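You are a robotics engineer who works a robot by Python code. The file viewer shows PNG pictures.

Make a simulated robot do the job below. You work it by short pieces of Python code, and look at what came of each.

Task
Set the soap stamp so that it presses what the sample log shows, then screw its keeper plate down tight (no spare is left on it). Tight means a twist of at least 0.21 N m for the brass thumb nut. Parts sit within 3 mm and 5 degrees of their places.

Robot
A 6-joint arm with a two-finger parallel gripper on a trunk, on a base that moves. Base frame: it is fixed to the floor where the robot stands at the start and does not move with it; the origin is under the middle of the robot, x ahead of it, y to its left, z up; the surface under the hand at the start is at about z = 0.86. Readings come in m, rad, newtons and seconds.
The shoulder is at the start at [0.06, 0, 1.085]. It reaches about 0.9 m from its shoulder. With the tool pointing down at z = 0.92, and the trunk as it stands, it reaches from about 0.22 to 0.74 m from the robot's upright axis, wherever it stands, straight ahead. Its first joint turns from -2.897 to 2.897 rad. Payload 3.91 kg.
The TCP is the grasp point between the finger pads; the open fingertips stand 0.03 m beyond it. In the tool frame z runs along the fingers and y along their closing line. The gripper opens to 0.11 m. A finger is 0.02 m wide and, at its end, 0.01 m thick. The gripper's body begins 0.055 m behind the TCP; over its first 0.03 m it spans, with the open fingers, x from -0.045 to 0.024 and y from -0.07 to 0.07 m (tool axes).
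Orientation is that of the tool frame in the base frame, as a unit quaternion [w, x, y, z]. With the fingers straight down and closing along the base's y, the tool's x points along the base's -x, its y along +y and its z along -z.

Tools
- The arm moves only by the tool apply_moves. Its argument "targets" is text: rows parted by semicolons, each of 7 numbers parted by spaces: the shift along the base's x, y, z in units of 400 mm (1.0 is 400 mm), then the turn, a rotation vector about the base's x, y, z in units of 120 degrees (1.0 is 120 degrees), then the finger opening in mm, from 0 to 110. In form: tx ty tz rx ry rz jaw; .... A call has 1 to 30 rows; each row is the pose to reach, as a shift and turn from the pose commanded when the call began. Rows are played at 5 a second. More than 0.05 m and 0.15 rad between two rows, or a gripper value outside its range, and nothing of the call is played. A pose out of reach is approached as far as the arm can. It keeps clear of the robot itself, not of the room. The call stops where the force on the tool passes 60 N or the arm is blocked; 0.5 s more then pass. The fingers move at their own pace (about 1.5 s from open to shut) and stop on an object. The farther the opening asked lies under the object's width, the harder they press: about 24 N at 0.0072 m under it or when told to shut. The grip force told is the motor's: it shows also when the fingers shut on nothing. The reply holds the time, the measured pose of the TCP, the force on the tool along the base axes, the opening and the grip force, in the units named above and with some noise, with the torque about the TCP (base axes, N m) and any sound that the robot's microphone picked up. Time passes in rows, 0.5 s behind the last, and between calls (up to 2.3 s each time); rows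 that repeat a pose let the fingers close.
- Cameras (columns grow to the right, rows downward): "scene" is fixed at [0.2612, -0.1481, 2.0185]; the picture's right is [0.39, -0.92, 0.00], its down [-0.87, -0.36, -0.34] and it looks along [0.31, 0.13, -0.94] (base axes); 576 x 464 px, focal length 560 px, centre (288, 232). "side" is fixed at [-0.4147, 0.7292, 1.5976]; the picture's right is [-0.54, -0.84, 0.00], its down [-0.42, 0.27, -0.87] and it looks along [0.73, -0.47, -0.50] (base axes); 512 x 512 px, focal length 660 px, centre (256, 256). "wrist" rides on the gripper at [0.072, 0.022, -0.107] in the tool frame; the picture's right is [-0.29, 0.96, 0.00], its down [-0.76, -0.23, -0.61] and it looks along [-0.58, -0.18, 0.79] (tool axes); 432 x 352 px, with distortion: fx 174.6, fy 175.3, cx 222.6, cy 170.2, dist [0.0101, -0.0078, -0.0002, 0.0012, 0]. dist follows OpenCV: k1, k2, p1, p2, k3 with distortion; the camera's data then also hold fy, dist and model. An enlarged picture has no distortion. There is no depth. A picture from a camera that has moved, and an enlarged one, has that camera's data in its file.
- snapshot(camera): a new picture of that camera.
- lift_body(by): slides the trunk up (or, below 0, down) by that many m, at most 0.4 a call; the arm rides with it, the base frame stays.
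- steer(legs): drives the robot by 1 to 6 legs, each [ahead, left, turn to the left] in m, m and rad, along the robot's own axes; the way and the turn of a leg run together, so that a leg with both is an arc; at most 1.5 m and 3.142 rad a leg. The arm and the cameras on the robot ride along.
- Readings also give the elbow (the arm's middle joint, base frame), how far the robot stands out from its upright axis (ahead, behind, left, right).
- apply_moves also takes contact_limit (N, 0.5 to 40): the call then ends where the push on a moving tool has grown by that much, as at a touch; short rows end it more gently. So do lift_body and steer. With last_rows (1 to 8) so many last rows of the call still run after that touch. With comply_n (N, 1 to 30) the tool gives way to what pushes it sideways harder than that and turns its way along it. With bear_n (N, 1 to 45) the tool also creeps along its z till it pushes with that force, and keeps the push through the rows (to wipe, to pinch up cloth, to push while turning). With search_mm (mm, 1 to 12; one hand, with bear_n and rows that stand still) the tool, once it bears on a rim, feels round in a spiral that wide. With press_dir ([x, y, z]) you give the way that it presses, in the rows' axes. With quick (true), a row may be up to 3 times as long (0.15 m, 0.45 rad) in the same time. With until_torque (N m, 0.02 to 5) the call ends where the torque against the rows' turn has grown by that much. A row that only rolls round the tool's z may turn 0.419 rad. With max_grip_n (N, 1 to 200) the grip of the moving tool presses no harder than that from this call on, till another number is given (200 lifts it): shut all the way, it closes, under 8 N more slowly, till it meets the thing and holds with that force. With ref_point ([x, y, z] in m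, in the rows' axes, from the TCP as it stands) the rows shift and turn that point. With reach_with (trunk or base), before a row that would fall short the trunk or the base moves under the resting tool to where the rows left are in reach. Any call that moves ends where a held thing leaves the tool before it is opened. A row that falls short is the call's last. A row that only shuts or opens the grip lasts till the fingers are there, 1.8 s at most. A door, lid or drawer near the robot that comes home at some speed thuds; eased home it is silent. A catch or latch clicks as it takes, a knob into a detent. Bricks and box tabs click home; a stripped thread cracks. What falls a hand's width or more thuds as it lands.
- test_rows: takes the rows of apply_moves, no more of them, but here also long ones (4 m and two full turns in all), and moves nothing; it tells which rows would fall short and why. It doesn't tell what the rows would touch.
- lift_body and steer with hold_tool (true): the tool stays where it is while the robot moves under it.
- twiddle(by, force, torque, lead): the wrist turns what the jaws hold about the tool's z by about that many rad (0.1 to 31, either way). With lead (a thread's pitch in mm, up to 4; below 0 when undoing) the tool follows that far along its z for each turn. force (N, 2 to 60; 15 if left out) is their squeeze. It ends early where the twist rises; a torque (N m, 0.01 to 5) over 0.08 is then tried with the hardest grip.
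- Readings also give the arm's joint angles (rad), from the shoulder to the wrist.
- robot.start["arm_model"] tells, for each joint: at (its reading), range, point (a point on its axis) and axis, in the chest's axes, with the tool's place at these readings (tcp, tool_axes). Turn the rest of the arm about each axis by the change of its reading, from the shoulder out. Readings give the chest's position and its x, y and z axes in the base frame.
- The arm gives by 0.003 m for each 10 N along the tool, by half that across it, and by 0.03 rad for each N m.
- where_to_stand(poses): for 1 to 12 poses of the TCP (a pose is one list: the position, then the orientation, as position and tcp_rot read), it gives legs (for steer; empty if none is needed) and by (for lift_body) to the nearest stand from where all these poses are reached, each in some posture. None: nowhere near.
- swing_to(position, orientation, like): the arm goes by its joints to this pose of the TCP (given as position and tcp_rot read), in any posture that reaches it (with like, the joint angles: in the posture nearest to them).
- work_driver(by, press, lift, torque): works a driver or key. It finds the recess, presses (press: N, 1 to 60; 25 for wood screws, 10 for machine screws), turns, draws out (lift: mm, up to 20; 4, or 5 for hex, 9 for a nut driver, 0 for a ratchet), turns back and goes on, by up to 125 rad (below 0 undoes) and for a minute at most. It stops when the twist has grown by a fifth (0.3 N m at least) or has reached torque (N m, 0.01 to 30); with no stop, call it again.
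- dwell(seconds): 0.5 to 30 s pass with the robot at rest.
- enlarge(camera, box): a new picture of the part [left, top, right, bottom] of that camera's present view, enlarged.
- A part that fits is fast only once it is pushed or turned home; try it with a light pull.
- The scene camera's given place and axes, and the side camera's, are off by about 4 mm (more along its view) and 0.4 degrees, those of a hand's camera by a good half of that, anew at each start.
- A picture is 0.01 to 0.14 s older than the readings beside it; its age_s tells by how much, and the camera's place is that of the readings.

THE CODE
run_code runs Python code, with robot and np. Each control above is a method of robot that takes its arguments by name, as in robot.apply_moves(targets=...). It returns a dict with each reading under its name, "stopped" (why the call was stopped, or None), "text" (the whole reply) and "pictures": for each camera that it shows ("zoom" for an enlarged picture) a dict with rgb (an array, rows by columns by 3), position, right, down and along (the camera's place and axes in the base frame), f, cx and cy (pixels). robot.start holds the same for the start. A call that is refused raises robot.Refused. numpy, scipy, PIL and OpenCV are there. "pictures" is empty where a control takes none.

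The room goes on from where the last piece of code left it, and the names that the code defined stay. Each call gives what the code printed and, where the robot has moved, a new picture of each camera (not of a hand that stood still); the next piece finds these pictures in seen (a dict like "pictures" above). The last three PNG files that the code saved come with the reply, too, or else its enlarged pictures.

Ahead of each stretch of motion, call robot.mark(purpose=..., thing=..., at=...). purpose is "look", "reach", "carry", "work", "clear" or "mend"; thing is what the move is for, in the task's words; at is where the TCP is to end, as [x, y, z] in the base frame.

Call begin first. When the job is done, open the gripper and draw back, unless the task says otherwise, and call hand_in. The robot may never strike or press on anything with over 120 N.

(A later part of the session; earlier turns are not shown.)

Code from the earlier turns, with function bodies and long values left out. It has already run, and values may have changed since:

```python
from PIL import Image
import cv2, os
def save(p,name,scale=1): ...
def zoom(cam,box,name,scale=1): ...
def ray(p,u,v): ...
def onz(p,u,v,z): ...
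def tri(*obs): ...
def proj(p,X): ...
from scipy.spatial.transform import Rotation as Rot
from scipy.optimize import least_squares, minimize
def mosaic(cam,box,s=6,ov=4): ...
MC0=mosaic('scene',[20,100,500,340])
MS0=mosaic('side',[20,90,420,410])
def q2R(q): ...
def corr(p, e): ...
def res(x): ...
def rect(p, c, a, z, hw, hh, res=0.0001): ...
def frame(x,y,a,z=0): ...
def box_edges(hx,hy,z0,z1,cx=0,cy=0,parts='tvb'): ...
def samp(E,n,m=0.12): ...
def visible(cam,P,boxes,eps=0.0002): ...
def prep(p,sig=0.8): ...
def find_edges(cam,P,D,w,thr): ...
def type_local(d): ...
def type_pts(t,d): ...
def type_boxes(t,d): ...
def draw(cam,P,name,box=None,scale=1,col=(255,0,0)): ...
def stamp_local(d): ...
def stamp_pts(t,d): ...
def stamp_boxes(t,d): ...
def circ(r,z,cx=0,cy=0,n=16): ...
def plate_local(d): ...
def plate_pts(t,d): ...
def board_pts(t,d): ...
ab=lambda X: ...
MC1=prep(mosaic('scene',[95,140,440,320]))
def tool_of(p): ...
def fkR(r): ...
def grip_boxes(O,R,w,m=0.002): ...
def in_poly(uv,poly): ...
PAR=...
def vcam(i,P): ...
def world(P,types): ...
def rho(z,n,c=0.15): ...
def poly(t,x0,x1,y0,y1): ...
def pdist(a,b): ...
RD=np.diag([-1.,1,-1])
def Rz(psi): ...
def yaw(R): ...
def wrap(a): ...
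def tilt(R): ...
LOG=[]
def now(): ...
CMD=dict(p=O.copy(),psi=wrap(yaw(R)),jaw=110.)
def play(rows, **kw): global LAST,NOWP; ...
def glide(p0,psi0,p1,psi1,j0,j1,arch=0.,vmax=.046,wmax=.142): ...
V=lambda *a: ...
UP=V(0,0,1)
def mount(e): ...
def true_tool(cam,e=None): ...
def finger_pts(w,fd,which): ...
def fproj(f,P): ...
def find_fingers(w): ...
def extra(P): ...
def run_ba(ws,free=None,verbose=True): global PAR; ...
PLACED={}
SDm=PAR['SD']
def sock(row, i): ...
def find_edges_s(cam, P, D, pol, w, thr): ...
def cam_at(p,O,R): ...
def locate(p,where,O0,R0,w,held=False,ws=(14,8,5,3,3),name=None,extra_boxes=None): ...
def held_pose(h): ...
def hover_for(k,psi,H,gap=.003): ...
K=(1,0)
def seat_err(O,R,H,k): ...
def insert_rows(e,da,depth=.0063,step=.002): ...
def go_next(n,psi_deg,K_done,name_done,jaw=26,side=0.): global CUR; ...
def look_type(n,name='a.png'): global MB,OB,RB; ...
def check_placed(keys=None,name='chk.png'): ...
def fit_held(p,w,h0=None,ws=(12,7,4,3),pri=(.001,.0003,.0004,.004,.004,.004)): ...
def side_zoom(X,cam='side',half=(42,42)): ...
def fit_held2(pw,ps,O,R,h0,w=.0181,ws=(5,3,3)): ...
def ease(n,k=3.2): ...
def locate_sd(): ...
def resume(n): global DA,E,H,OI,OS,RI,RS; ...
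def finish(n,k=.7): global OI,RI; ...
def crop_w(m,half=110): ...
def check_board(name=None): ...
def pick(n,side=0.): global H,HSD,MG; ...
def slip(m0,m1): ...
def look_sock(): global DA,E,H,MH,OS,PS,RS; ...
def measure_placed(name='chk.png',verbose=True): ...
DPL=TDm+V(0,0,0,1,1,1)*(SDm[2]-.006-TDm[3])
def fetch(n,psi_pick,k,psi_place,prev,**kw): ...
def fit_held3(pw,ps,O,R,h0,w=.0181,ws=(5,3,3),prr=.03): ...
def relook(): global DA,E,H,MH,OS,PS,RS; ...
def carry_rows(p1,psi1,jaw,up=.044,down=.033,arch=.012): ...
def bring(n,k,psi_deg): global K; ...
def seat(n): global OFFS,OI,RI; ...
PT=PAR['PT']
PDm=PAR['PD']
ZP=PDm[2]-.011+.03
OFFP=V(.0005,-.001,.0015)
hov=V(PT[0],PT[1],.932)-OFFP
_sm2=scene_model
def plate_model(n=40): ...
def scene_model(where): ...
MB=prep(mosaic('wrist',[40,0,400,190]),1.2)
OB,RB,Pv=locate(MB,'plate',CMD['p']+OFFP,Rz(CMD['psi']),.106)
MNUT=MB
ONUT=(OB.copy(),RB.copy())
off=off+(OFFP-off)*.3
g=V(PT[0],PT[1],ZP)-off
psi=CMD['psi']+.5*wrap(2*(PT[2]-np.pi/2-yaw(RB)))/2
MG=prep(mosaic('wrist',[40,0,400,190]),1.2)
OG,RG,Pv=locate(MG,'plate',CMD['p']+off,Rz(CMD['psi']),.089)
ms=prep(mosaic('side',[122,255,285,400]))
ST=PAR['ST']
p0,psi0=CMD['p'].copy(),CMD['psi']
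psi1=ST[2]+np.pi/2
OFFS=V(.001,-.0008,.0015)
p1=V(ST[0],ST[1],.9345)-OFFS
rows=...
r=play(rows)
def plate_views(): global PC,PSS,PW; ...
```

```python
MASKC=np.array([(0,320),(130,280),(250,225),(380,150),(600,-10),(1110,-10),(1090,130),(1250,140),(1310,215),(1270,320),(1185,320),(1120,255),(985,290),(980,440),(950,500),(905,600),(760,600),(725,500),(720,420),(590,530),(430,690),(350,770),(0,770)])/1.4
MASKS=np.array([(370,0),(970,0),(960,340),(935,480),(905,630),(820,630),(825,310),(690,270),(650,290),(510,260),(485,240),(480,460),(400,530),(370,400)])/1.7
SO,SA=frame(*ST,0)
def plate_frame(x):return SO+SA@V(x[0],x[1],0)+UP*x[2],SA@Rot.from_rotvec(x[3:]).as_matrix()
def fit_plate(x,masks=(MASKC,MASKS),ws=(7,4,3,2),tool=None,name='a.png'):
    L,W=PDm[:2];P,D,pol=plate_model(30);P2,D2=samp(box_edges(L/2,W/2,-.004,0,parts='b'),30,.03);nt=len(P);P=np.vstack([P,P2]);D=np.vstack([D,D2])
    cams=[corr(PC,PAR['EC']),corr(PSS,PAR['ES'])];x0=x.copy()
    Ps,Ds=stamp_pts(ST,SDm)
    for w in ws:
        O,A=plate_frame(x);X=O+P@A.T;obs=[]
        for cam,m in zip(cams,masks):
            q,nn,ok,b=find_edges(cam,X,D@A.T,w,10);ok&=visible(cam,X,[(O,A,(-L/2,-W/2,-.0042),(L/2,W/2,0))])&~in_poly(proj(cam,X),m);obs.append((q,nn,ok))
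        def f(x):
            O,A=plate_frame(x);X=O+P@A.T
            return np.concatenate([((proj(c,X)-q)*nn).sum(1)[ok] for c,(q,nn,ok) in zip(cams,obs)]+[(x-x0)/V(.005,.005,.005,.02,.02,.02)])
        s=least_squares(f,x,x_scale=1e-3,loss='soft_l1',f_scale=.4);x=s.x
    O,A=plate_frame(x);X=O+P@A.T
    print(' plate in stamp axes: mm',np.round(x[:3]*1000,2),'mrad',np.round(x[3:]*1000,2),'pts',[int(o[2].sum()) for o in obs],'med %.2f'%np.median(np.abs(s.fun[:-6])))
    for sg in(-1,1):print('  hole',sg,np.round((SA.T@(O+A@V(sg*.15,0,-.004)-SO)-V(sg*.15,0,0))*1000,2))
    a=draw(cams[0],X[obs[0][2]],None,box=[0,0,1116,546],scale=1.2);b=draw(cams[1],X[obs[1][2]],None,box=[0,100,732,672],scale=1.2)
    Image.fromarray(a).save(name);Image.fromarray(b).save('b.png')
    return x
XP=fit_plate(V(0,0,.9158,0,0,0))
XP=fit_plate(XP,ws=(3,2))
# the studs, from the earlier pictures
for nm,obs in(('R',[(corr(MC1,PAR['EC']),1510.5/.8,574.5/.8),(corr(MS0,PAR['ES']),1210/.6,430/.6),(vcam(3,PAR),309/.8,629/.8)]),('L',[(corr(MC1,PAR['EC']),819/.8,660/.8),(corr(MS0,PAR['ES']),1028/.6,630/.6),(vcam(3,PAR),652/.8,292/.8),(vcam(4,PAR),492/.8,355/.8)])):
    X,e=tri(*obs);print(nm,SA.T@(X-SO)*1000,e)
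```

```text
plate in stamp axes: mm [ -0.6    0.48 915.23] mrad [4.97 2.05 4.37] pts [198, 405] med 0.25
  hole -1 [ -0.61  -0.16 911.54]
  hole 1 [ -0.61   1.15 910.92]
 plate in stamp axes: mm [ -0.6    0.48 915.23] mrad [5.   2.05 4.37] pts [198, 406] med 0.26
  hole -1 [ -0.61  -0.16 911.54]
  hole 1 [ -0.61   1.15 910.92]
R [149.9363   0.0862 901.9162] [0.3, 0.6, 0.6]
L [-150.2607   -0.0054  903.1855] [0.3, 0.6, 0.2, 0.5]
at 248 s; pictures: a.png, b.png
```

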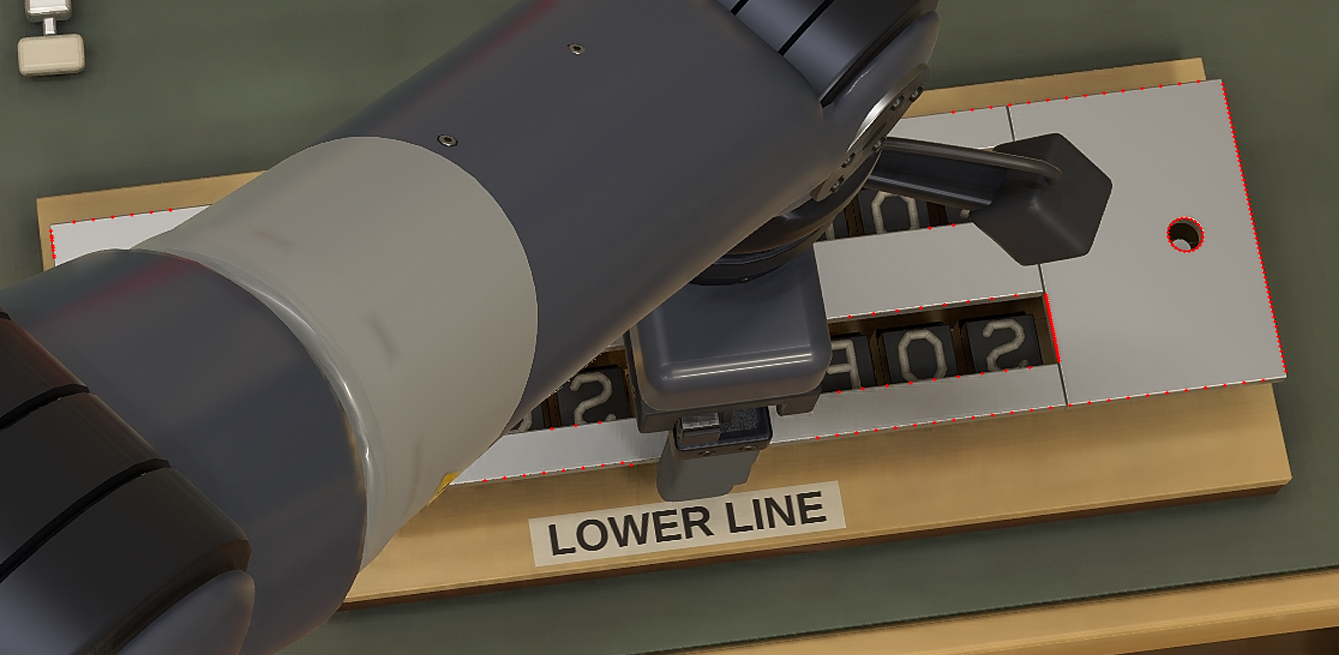

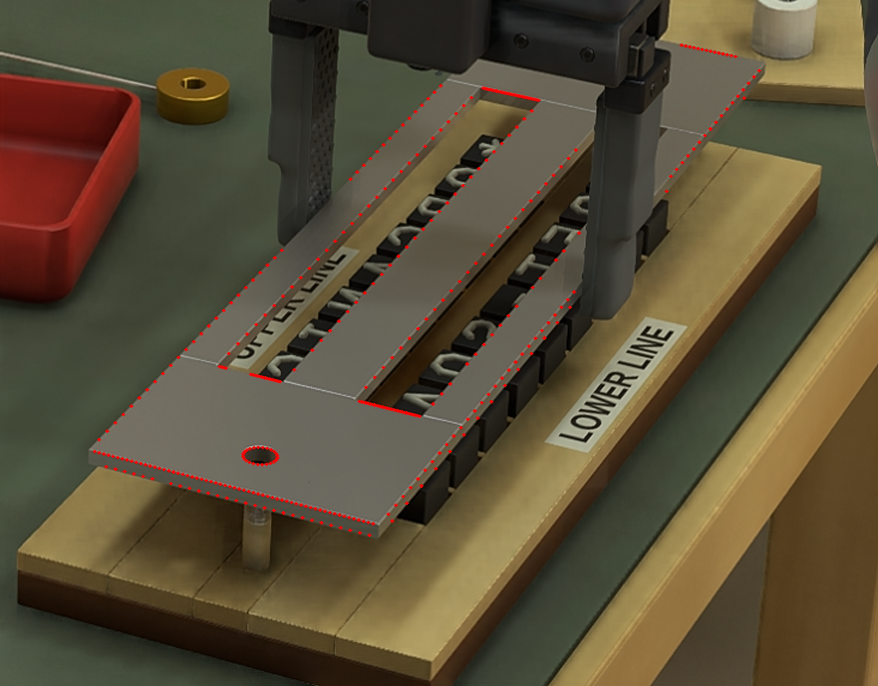

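```python
ZSH=DPL[4];print(ZSH)
p=CMD['p']-SA@V(XP[0]-(-.0001),XP[1],0)*.8;psi=CMD['psi']-XP[5]*.85;tot=XP[2]-.004-ZSH+.0006
zs=[.003,.0055]+list(np.linspace(.0075,tot,8))
robot.mark(purpose="carry",thing="the keeper plate",at=[ST[0],ST[1],.913])
r=play([(p-UP*z,psi,75) for z in zs],contact_limit=6);print(r['ft_torque'])
plate_views()
z=XP[2]-(LOG[-2]['O'][2]+LOG[-2]['r']['position'][2])/2+(LOG[-1]['O'][2]+LOG[-1]['r']['position'][2])/2;print(z)
MASKS2=MASKS+V(0,1)*(XP[2]-z)*2500*(MASKS[:,1:]>0);MASKC2=MASKC+V(-1,1)*(XP[2]-z)*700
XP2=fit_plate(V(0,0,z,0,0,0),masks=(MASKC2,MASKS2));save(PW,'c.png',.8)
```

```text
0.8898317508607541
t 250.3 stop stopped in row 10: the force on the tool changed by as much as was asked; the commanded pose now lies on the row's line, as far along as the tool got n 10 | pos [ 0.5961 -0.121   0.9153] err mm [ 1.46 -0.54  4.34] read [ 0.3 -0.7  0.4] yaw err -0.11 tilt [-1.1  1.3] F [0.6, 0.2, -2.4] w 0.0897 23.8
["joints allow a turn about the tool's z of: [5.411, -0.524]", "stopped in row 10: the force on the tool changed by as much as was asked; the commanded pose now lies on the row's line, as far along as the tool got"]
[0.04, -0.04, 0.0]
0.8954660990818989
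 plate in stamp axes: mm [ -0.12  -0.24 896.49] mrad [  5.37 -10.67  -4.29] pts [193, 427] med 0.30
  hole -1 [ -0.07   0.43 890.89]
  hole 1 [ -0.09  -0.86 894.09]
at 250 s; pictures: scene, wrist, side, a.png, b.png, c.png
```

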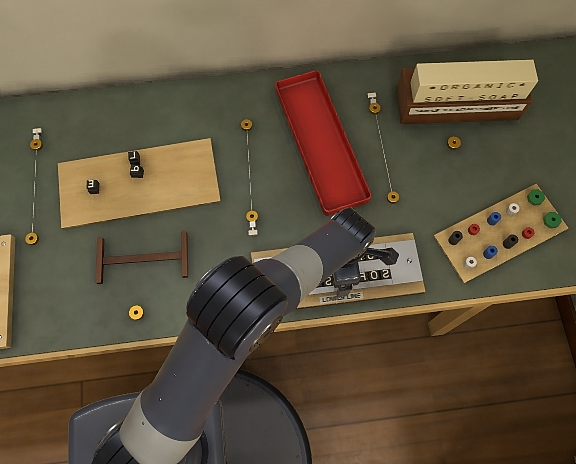

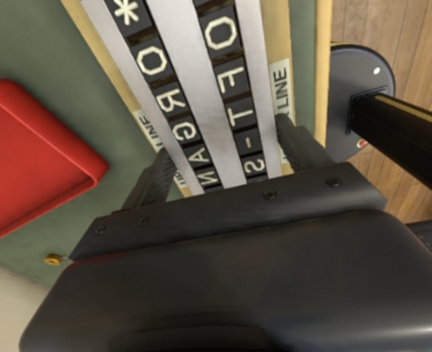

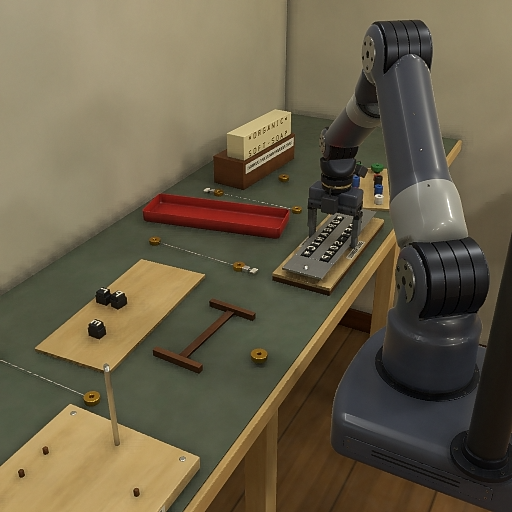

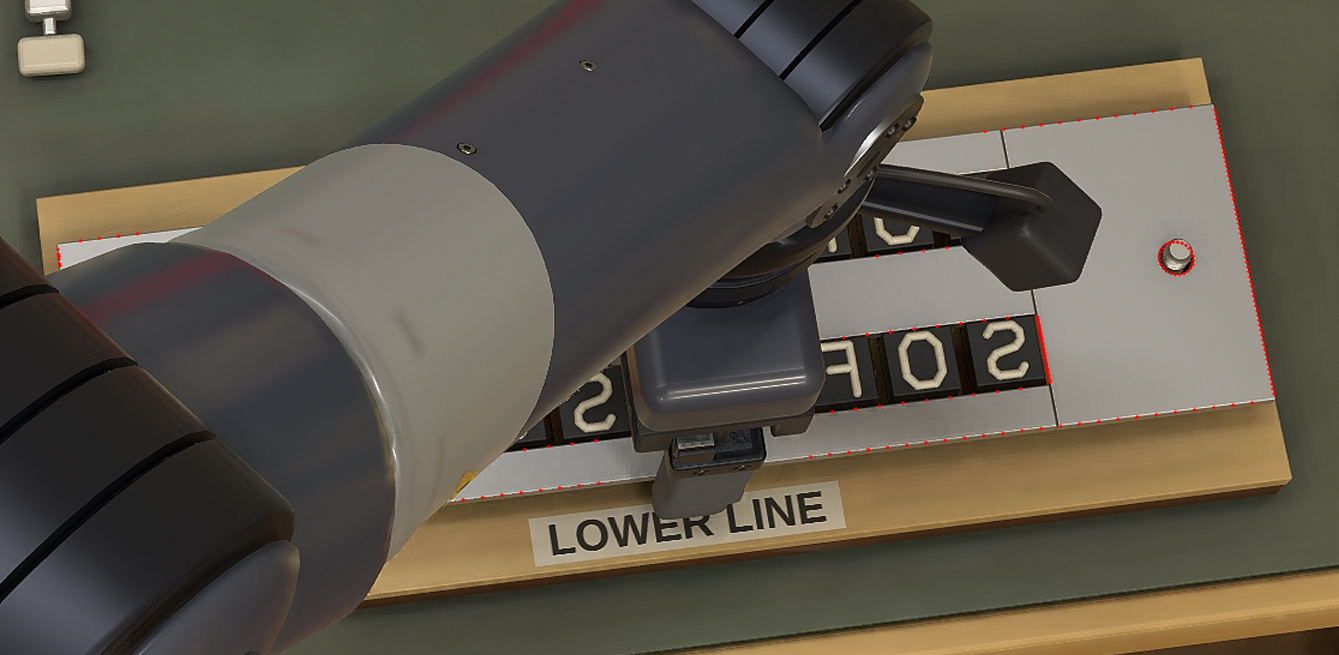

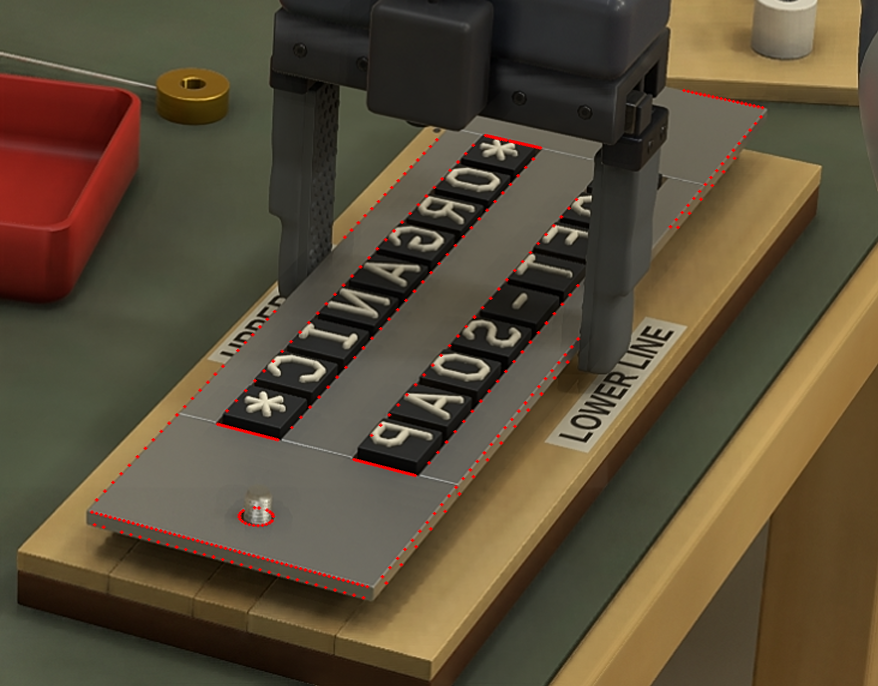

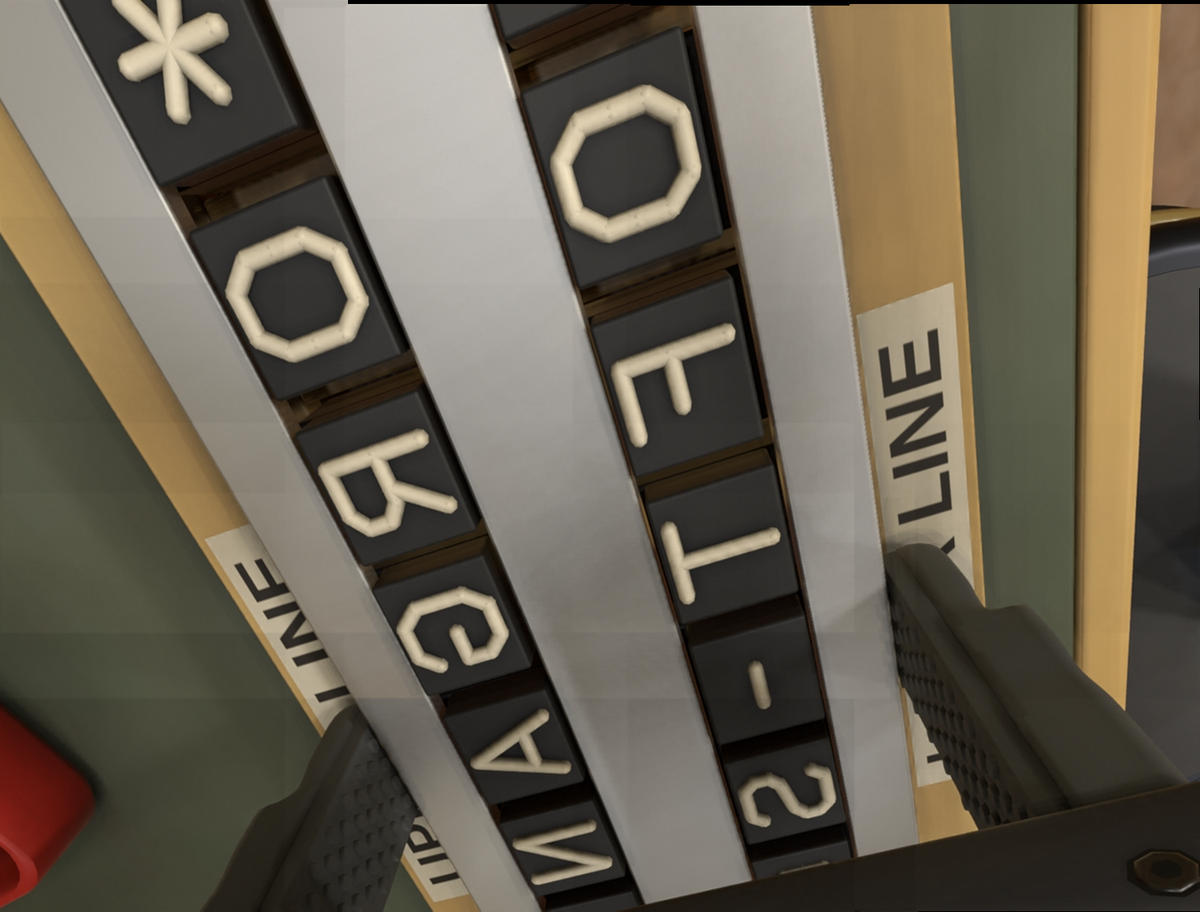

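```python
CMD['p'][2]=.9143
p=CMD['p']-SA@V(0,XP2[1],0);psi=CMD['psi']+.003
robot.mark(purpose="carry",thing="the keeper plate",at=[ST[0],ST[1],.913])
r=play([(p-UP*z,psi,75) for z in(.0008,.0018,.0028,.0036)],contact_limit=9);print(r['ft_torque'])
plate_views()
XP3=fit_plate(V(0,0,.8942,0,0,0),masks=(MASKC2,MASKS2))
```

```text
t 251.5 stop None n 4 | pos [ 0.5952 -0.1218  0.9131] err mm [ 0.37 -1.48  2.4 ] read [ 1.   1.1 -0.1] yaw err -0.32 tilt [2.4 7.3] F [-0.5, -0.2, 2.3] w 0.0897 24.3
["joints allow a turn about the tool's z of: [5.411, -0.524]"]
[0.16, 0.17, -0.03]
 plate in stamp axes: mm [ -0.69  -0.08 894.77] mrad [ 2.15 -1.09 -6.05] pts [184, 396] med 0.39
  hole -1 [ -0.68   0.84 890.61]
  hole 1 [ -0.69  -0.98 890.93]
at 252 s; pictures: scene, wrist, side, a.png, b.png
```

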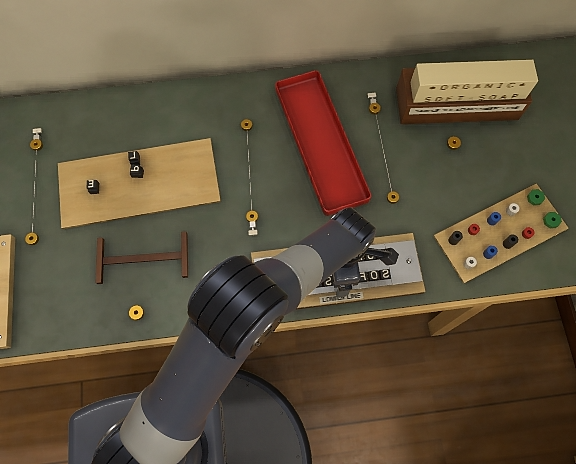

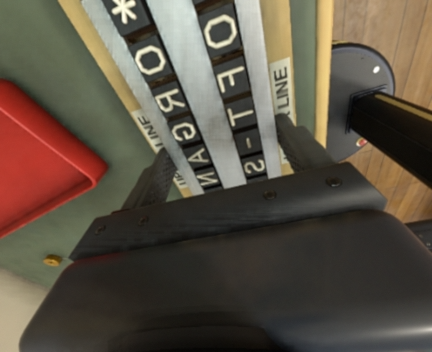

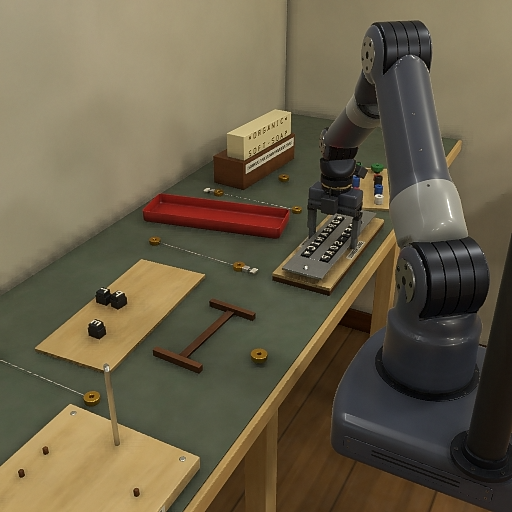

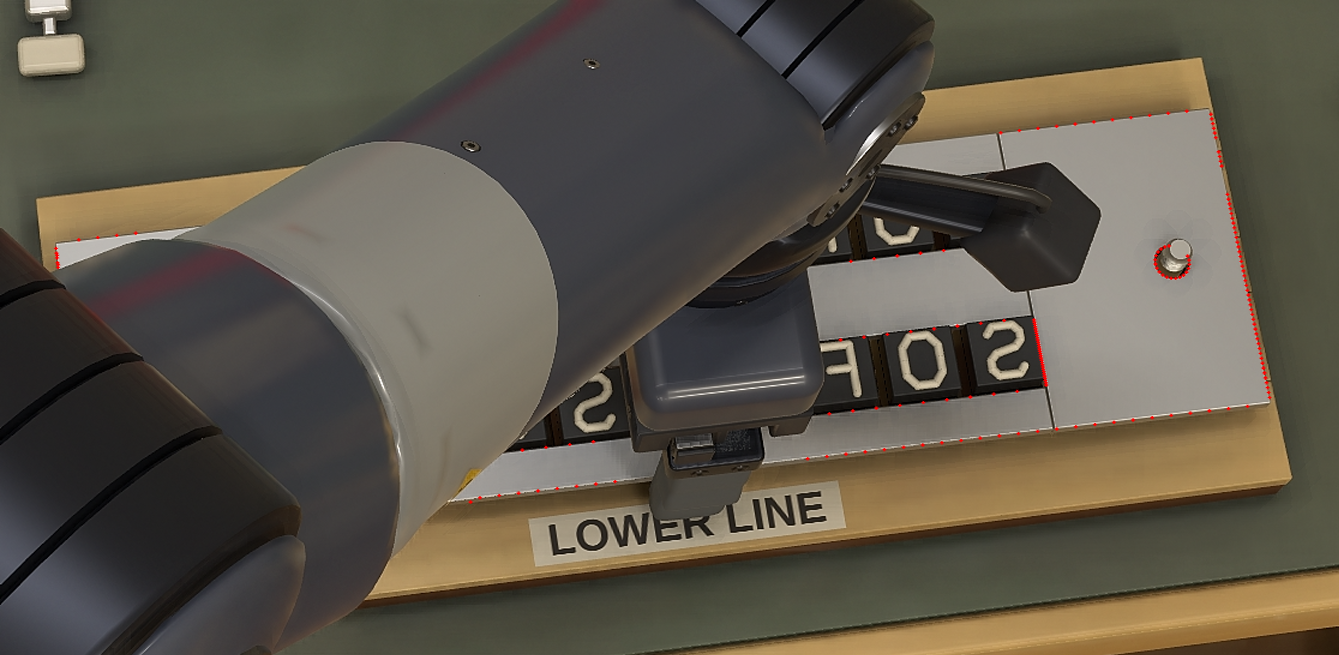

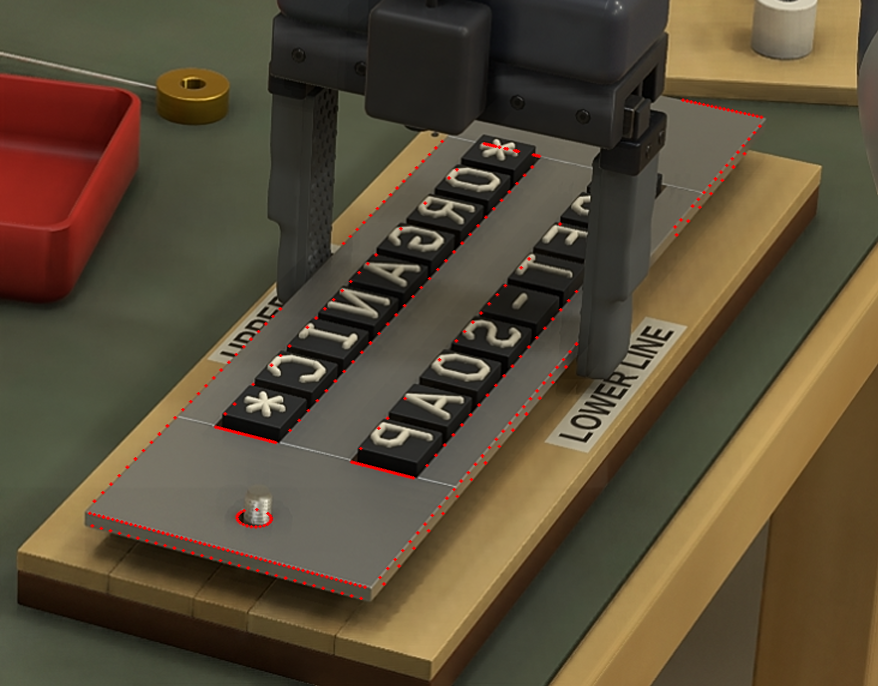

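```python
N2S=prep(mosaic('side',[217,312,302,397]));N1S=prep(mosaic('side',[242,135,327,220]));N2C=prep(mosaic('scene',[88,274,184,351]));N1C=prep(mosaic('scene',[406,104,502,181]))
def cr(m,X,h=70,s=5,e=None):
    u,v=proj(corr(m,PAR['ES' if m['cam']=='side' else 'EC']),X);u,v=int(u),int(v)
    im=(255*(m['rgb'][v-h:v+h,u-h:u+h]/255.)**.7).astype(np.uint8);return cv2.resize(im,None,fx=s,fy=s,interpolation=cv2.INTER_CUBIC)
n2=tri((corr(MC0,PAR['EC']),417/.6,764/.6),(corr(MS0,PAR['ES']),860/.6,948/.6));n1=tri((corr(MC0,PAR['EC']),1564/.6,152/.6),(corr(MS0,PAR['ES']),950/.6,311/.6));print(n2,n1)
Image.fromarray(np.vstack([np.hstack([cr(N2S,n2[0]),cr(N2C,n2[0])]),np.hstack([cr(N1S,n1[0]),cr(N1C,n1[0])])])).save('a.png')
Image.fromarray(np.hstack([cr(PSS,SO+SA@V(-.15,0,.9),50,7),cr(MS0,SO+SA@V(-.15,0,.895),50,7)])).save('b.png')
```

```text
(array([0.357 , 0.2296, 0.8744]), [0.1, 0.1]) (array([ 0.9882, -0.2583,  0.8735]), [0.1, 0.1])
at 252 s; pictures: a.png, b.png
```

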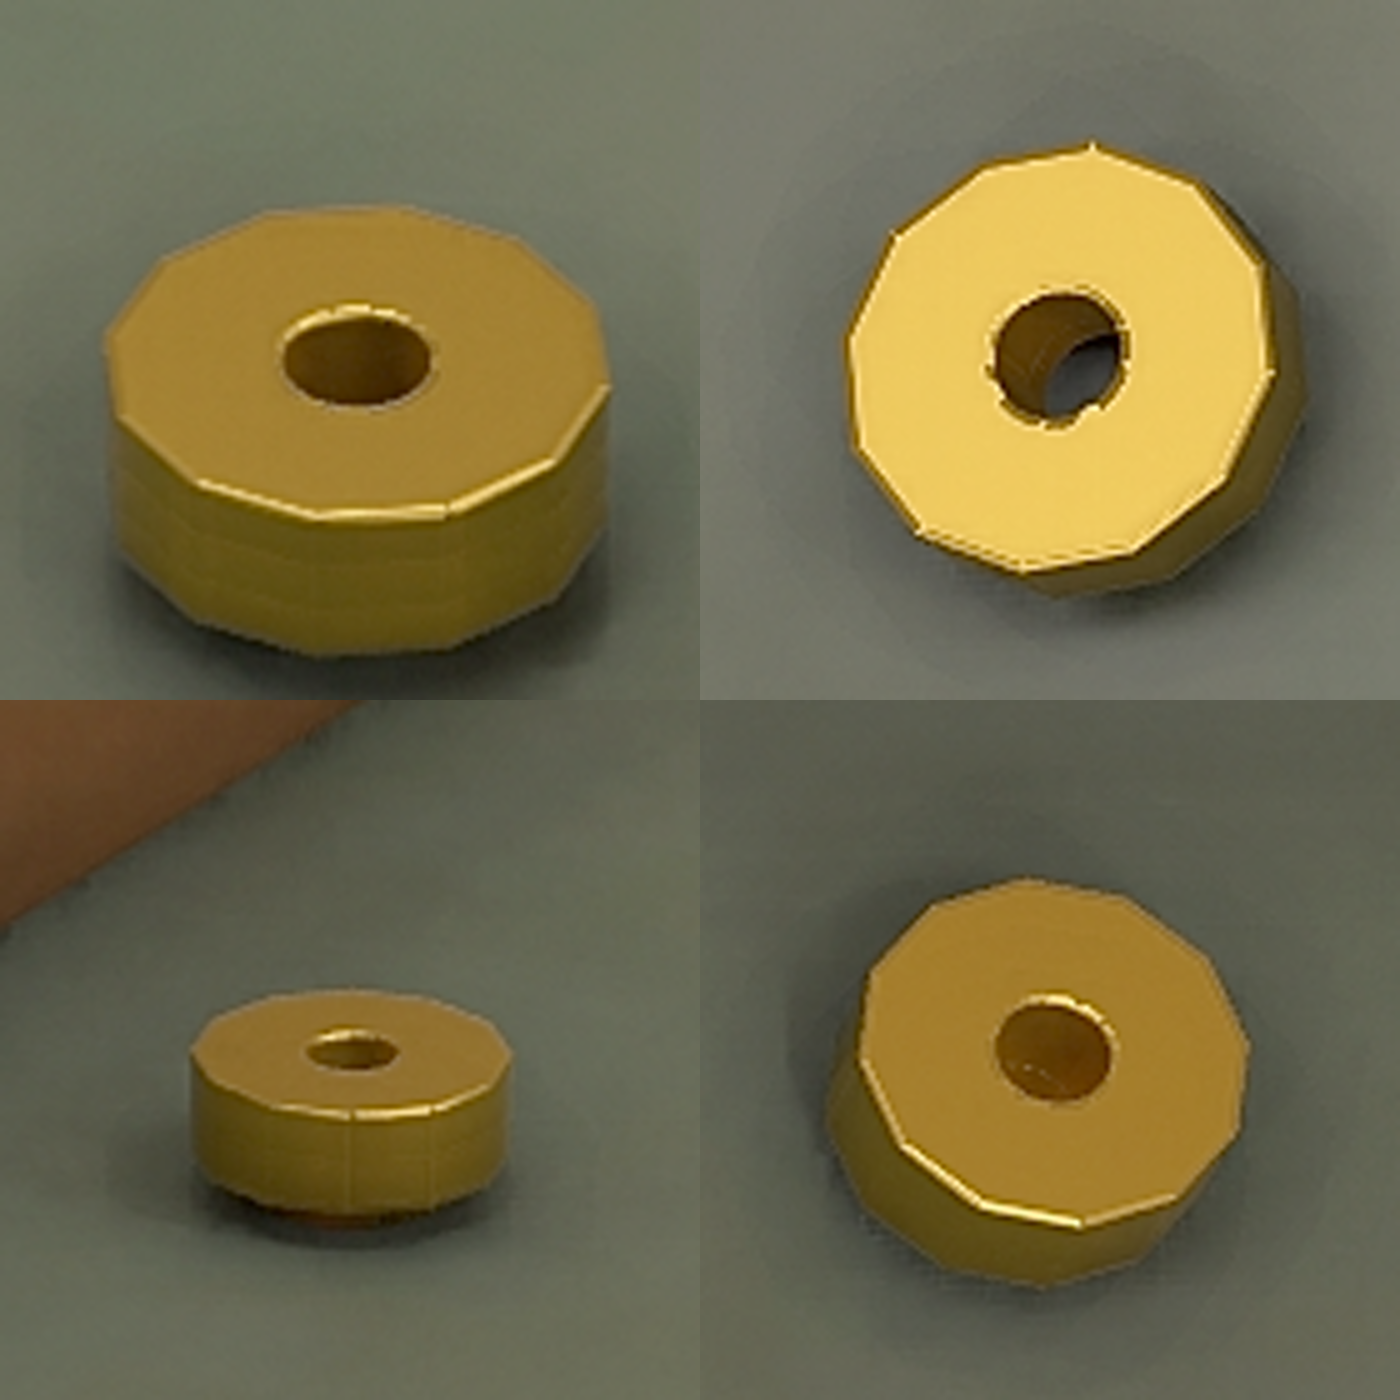

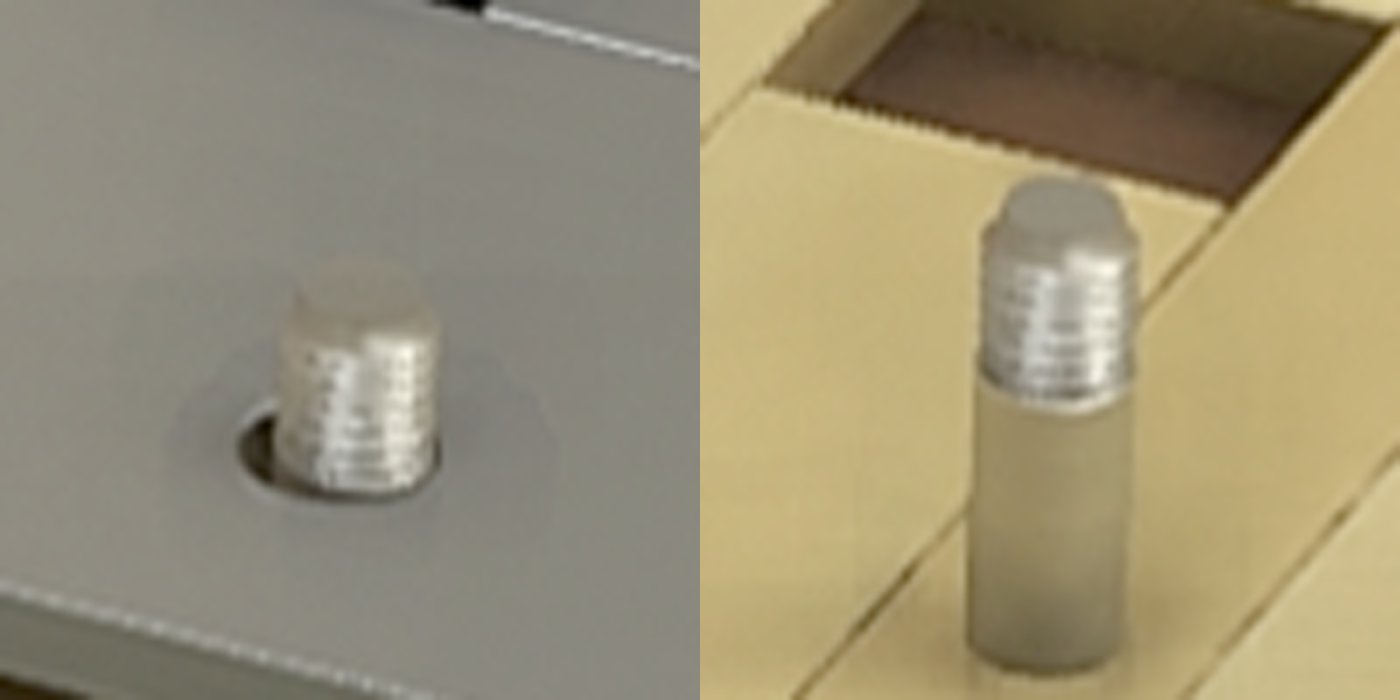

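```python
def nut_local(d):
    r,z0,z1,rh=d;a=np.arange(12)*np.pi/6+np.pi/12;c=np.stack([r*np.cos(a),r*np.sin(a)],1)
    Et=[[(*c[i],z1),(*c[(i+1)%12],z1)] for i in range(12)];Eb=[[(*c[i],z0),(*c[(i+1)%12],z0)] for i in range(12)]
    P,D=samp(Et+Eb,4,.2);h=circ(rh,z1,n=24)
    return np.vstack([P,h[0]]),np.vstack([D,h[1]]),np.r_[np.zeros(48),np.ones(48),2*np.ones(24)]
def nut_sel(cam,O,A,P,D,g):
    X=O+P@A.T;nrm=np.cross(D,UP)@A.T;front=((cam['position']-X)*nrm).sum(1)>0
    return X,((g==0)&~front)|((g==1)&front),((g==0)&front)|(g==2)
def fit_nut(cams,x,d,ws=(6,4,3),fix=False):
    for w in ws:
        P,D,g=nut_local(d);O,A=frame(*x);obs=[]
        for cam in cams:
            X,sil,inn=nut_sel(cam,O,A,P,D,g);q,nn,ok,b=find_edges(cam,X,D@A.T,w*(2 if cam['cam']=='wrist' else 1),8);obs.append((q,nn,ok&(sil|(g==2)),np.where(g==2,.4,1)/(2 if cam['cam']=='wrist' else 1)))
        d0=d.copy()
        def f(y):
            P,_,_=nut_local(y[3:]);O,A=frame(*y[:3]);X=O+P@A.T
            return np.concatenate([(((proj(c,X)-q)*nn).sum(1)*wt)[ok] for c,(q,nn,ok,wt) in zip(cams,obs)]+[(y[3:]-d0)/(1e-5 if fix else 2e-3)])
        s=least_squares(f,np.r_[x,d],x_scale=[1e-3,1e-3,.05]+[1e-3]*4,loss='soft_l1',f_scale=.4);x,d=s.x[:3],s.x[3:]
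    return x,d,s.cost/len(s.fun)
cams=[corr(N2C,PAR['EC']),corr(N2S,PAR['ES']),cam_at(MNUT,*ONUT)]
best=min([fit_nut(cams,V(.357,.2296,a),V(.015,.8645,.8744,.0045)) for a in np.radians([0,7.5,15,22.5])],key=lambda r:r[2]);NX2,ND,c=best;print(NX2,np.degrees(NX2[2]),ND*1000,c)
cams1=[corr(N1C,PAR['EC']),corr(N1S,PAR['ES'])]
NX1,ND1,c=min([fit_nut(cams1,V(.9882,-.2583,a),ND.copy()) for a in np.radians([0,7.5,15,22.5])],key=lambda r:r[2]);print(NX1,np.degrees(NX1[2]),ND1*1000,c)
ims=[]
for cs,x,d in((cams,NX2,ND),(cams1,NX1,ND1)):
    for cam in cs:
        P,D,g=nut_local(d);O,A=frame(*x);X,sil,inn=nut_sel(cam,O,A,P,D,g);im=draw(cam,X[sil|inn],None,scale=3);k=400/im.shape[0];ims.append(cv2.resize(im,None,fx=k,fy=k)[:399])
Image.fromarray(np.hstack(ims)).save('a.png')
```

```text
[0.3569 0.2295 0.5743] 32.907826697845 [ 14.6199 863.3358 873.978    4.4664] 0.07466274334989596
[ 0.9882 -0.258   0.1783] 10.217537311414594 [ 14.9493 863.7975 873.8519   4.2154] 0.028449284849416962
at 252 s; pictures: none, as the robot has not moved
```

View /workdir/runs/start0/a.png

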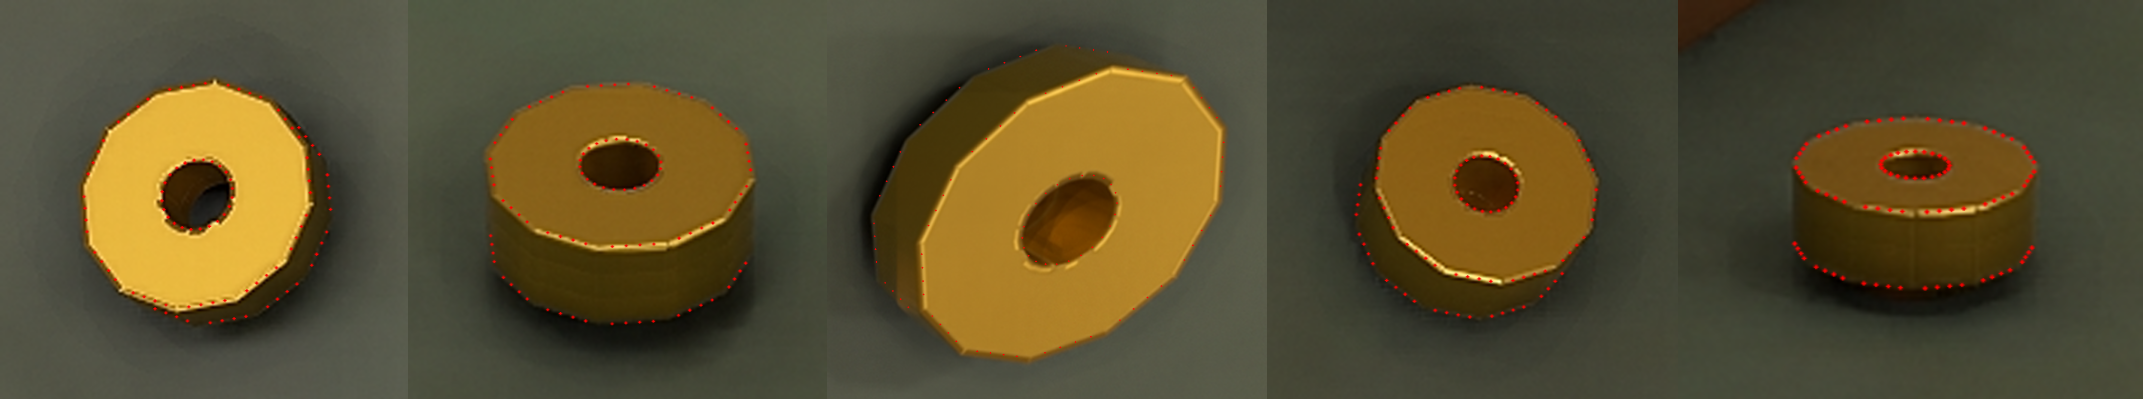

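```python
ND=V(.0149,.8638,.8739,.0043);ZN=.8638+.03-.0003
p0,psi0=CMD['p'].copy(),CMD['psi'];psi=NX2[2]+np.pi/2;OFFN=V(0,-.001,.0015);hov=V(NX2[0],NX2[1],.918)-OFFN
robot.mark(purpose="clear",thing="the keeper plate",at=[ST[0],ST[1],.95])
rows=[(p0,psi0,102),(p0+UP*.014,psi0,102),(p0+UP*.038,psi0,102)]+glide(p0+UP*.038,psi0,hov+UP*.022,psi,42,42,arch=.018)+[(hov+UP*.008,psi,42),(hov,psi,42)]
robot.mark(purpose="reach",thing="the brass thumb nut",at=[NX2[0],NX2[1],ZN])
play(rows)
def nut_in_tool(m,w,guess,zfix=None,ws=(14,8,4,3),ang=0.):
    # guess: middle of the nut's top in the tool frame
    cam=cam_at(m,np.zeros(3),np.eye(3));d=ND-V(0,ND[2],ND[2],0);P,D,g=nut_local(d);x=np.r_[guess,ang];x0=x.copy()
    fr=lambda x:(x[:3],Rot.from_rotvec([0,0,-x[3]]).as_matrix()@RD)
    for wpx in ws:
        O,A=fr(x);X,sil,inn=nut_sel(cam,O,A,P,D,g);q,nn,ok,lum=find_edges_s(cam,X,D@A.T,np.zeros(len(X)),wpx,5)
        vis=visible(cam,X,grip_boxes(np.zeros(3),np.eye(3),w,.001));ok&=vis&(sil|(g==2));wt=np.where(g==2,.3,1)
        f=lambda x:np.r_[(((proj(cam,fr(x)[0]+P@fr(x)[1].T)-q)*nn).sum(1)*wt)[ok]/2,(x-x0)/V(.003,.003,zfix or .002,.2)]
        s=least_squares(f,x,x_scale=[1e-3]*3+[.05],loss=lambda z:rho(z,ok.sum(),.1));x=s.x
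    O,A=fr(x);X,sil,inn=nut_sel(cam,O,A,P,D,g)
    print(' nut top in tool mm',np.round(x[:3]*1000,2),'turn %.1f'%np.degrees(x[3]),'pts',int(ok.sum()),'med %.2f'%(2*np.median(np.abs(s.fun[:-4]))))
    return x,draw(cam,X[(sil|inn)&vis],None,scale=3)
MN=prep(mosaic('wrist',[160,70,296,185]),1.2)
xn,a=nut_in_tool(MN,.042,V(0,0,.918-.8739),zfix=.0006);Image.fromarray(a).save('n1.png')
plate_views();far=np.array([(0,0),(1,0),(1,1)]);XP4=fit_plate(XP3,masks=(far,far),name='n2.png')
```

```text
t 257.0 stop None n 17 | pos [0.3573 0.2307 0.9182] err mm [0.38 0.14 1.7 ] read [ 0.7 -0.6 -1.5] yaw err -0.03 tilt [-2.3 -1.5] F [0.1, 0.1, -0.6] w 0.042 0.1
["joints allow a turn about the tool's z of: [4.363, -1.571]"]
 nut top in tool mm [-0.26  0.71 44.79] turn -1.6 pts 69 med 0.77
 plate in stamp axes: mm [ -0.5   -0.26 894.74] mrad [ 2.   -0.71 -2.83] pts [543, 490] med 0.35
  hole -1 [ -0.5    0.17 890.63]
  hole 1 [ -0.5   -0.68 890.84]
at 257 s; pictures: scene, wrist, side, n1.png, n2.png, b.png
```

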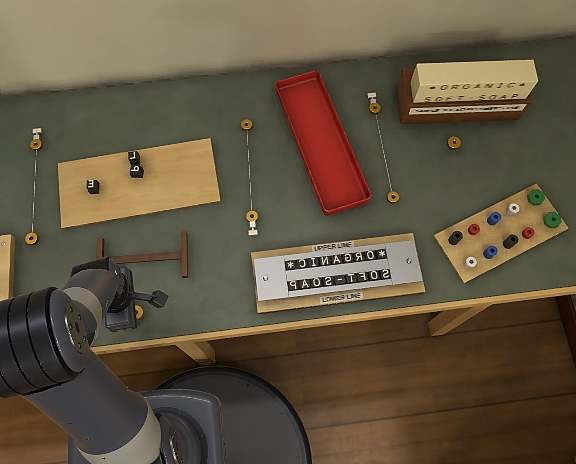

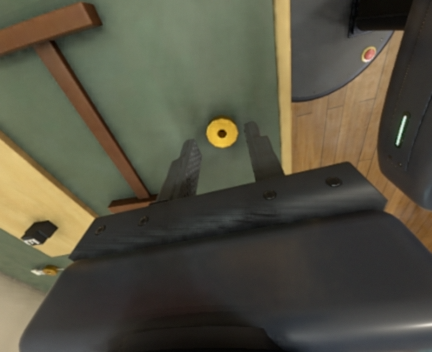

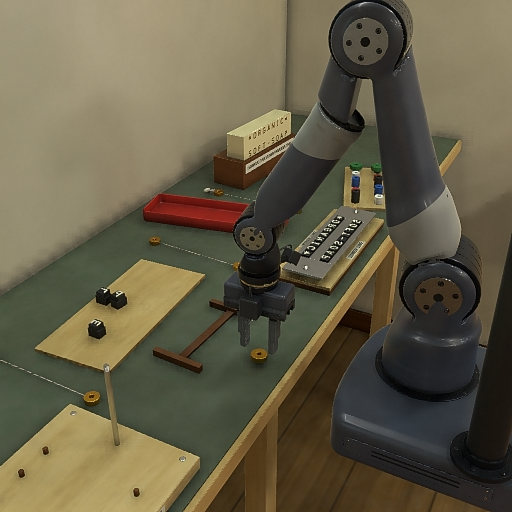

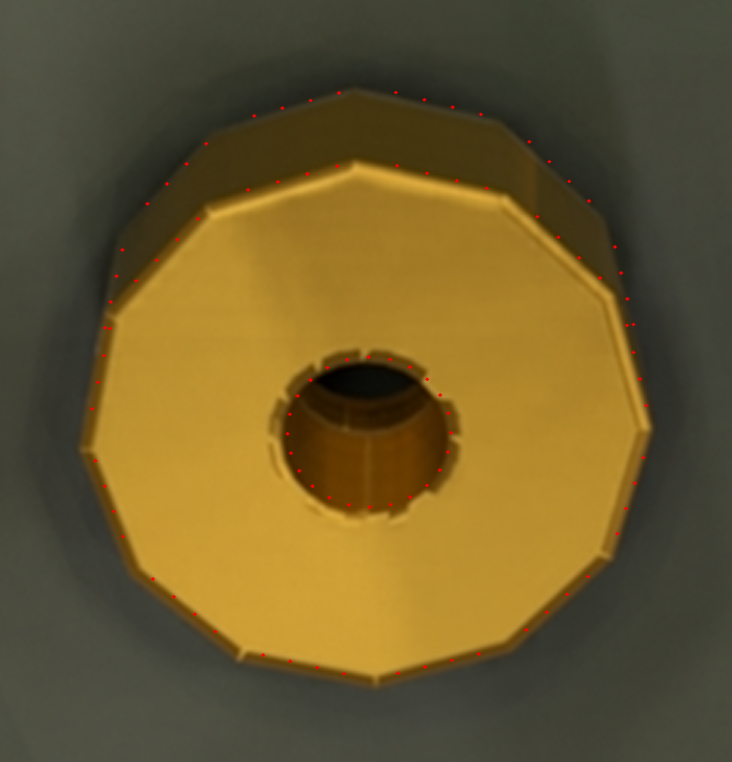

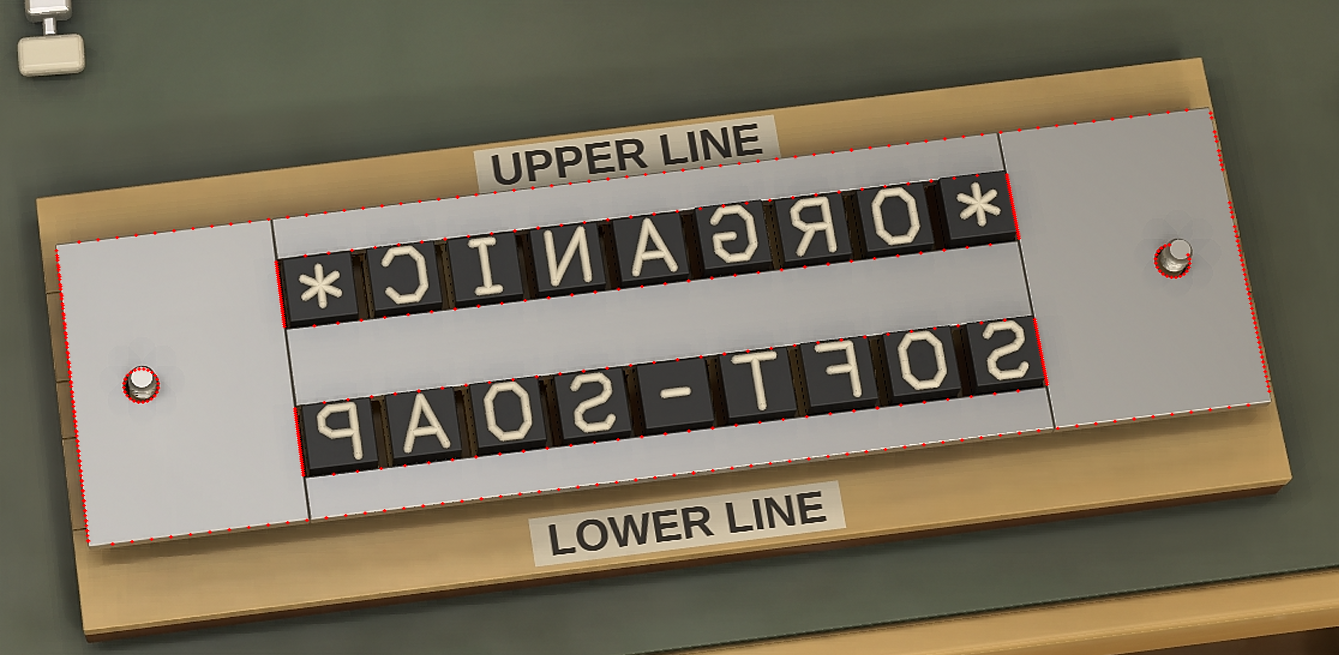

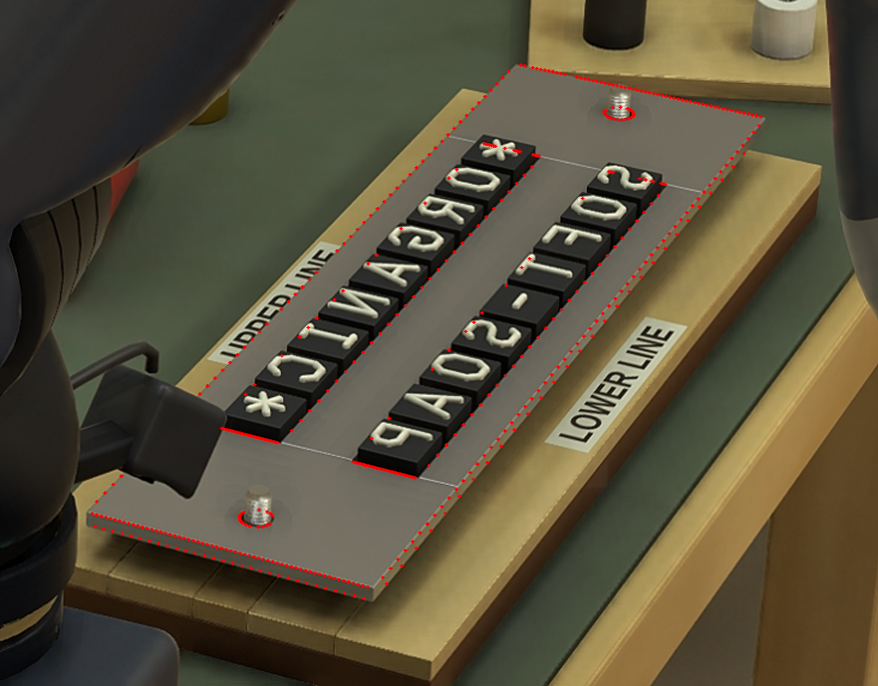

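```python
R=Rz(CMD['psi']);g=CMD['p']+R@V(-.0001,.0005,0)-UP*.0243;psi=CMD['psi']-.015
robot.mark(purpose="reach",thing="the brass thumb nut",at=[NX2[0],NX2[1],ZN])
r=play([(g+UP*.011,psi,42),(g+UP*.002,psi,42),(g,psi,42),(g,psi,15)])
assert .026<r['gripper_width']<.031
MN=prep(mosaic('wrist',[160,90,296,190]),1.2)
xn,a=nut_in_tool(MN,r['gripper_width'],V(0,.0002,.020),zfix=.0006)
ps=side_zoom(V(NX2[0],NX2[1],.875));b=cr(ps,V(NX2[0],NX2[1],.875),90,5)
Image.fromarray(np.hstack([cv2.resize(a,(int(a.shape[1]*900/a.shape[0]),900)),b])).save('n3.png')
print('nut in tool by side camera:')
def fingers_by_side(ps,O0,R,w,ws=(6,4,3)):
    cam=corr(ps,PAR['ES']);O=O0.copy();hx,zt,dy=PAR['FD'];sx=np.sign((cam['position']-O)@R[:,0]);E=[]
    for s in(-1,1):
        y=s*(w/2+dy);E+=[[(sx*hx,y,-.01),(sx*hx,y,.017)],[(sx*hx,y,zt),(sx*hx,y+s*.004,zt)]]
    P,D=samp(E,12,.1);return O+P@R.T
draw(corr(ps,PAR['ES']),fingers_by_side(ps,V(NX2[0],NX2[1],.8739)-R@xn[:3],R,r['gripper_width']),'n4.png',scale=5);
```

```text
t 258.4 stop None n 4 | pos [0.3559 0.2283 0.8932] err mm [-0.51 -2.05  1.02] read [1.5 1.3 1.1] yaw err -0.06 tilt [-3.1 -2.6] F [-0.5, 0.2, 2.3] w 0.028 23.8
["joints allow a turn about the tool's z of: [4.363, -1.571]"]
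 nut top in tool mm [-0.8  -0.01 20.6 ] turn -1.2 pts 52 med 0.65
nut in tool by side camera:
at 258 s; pictures: scene, wrist, side, n3.png, n4.png
```

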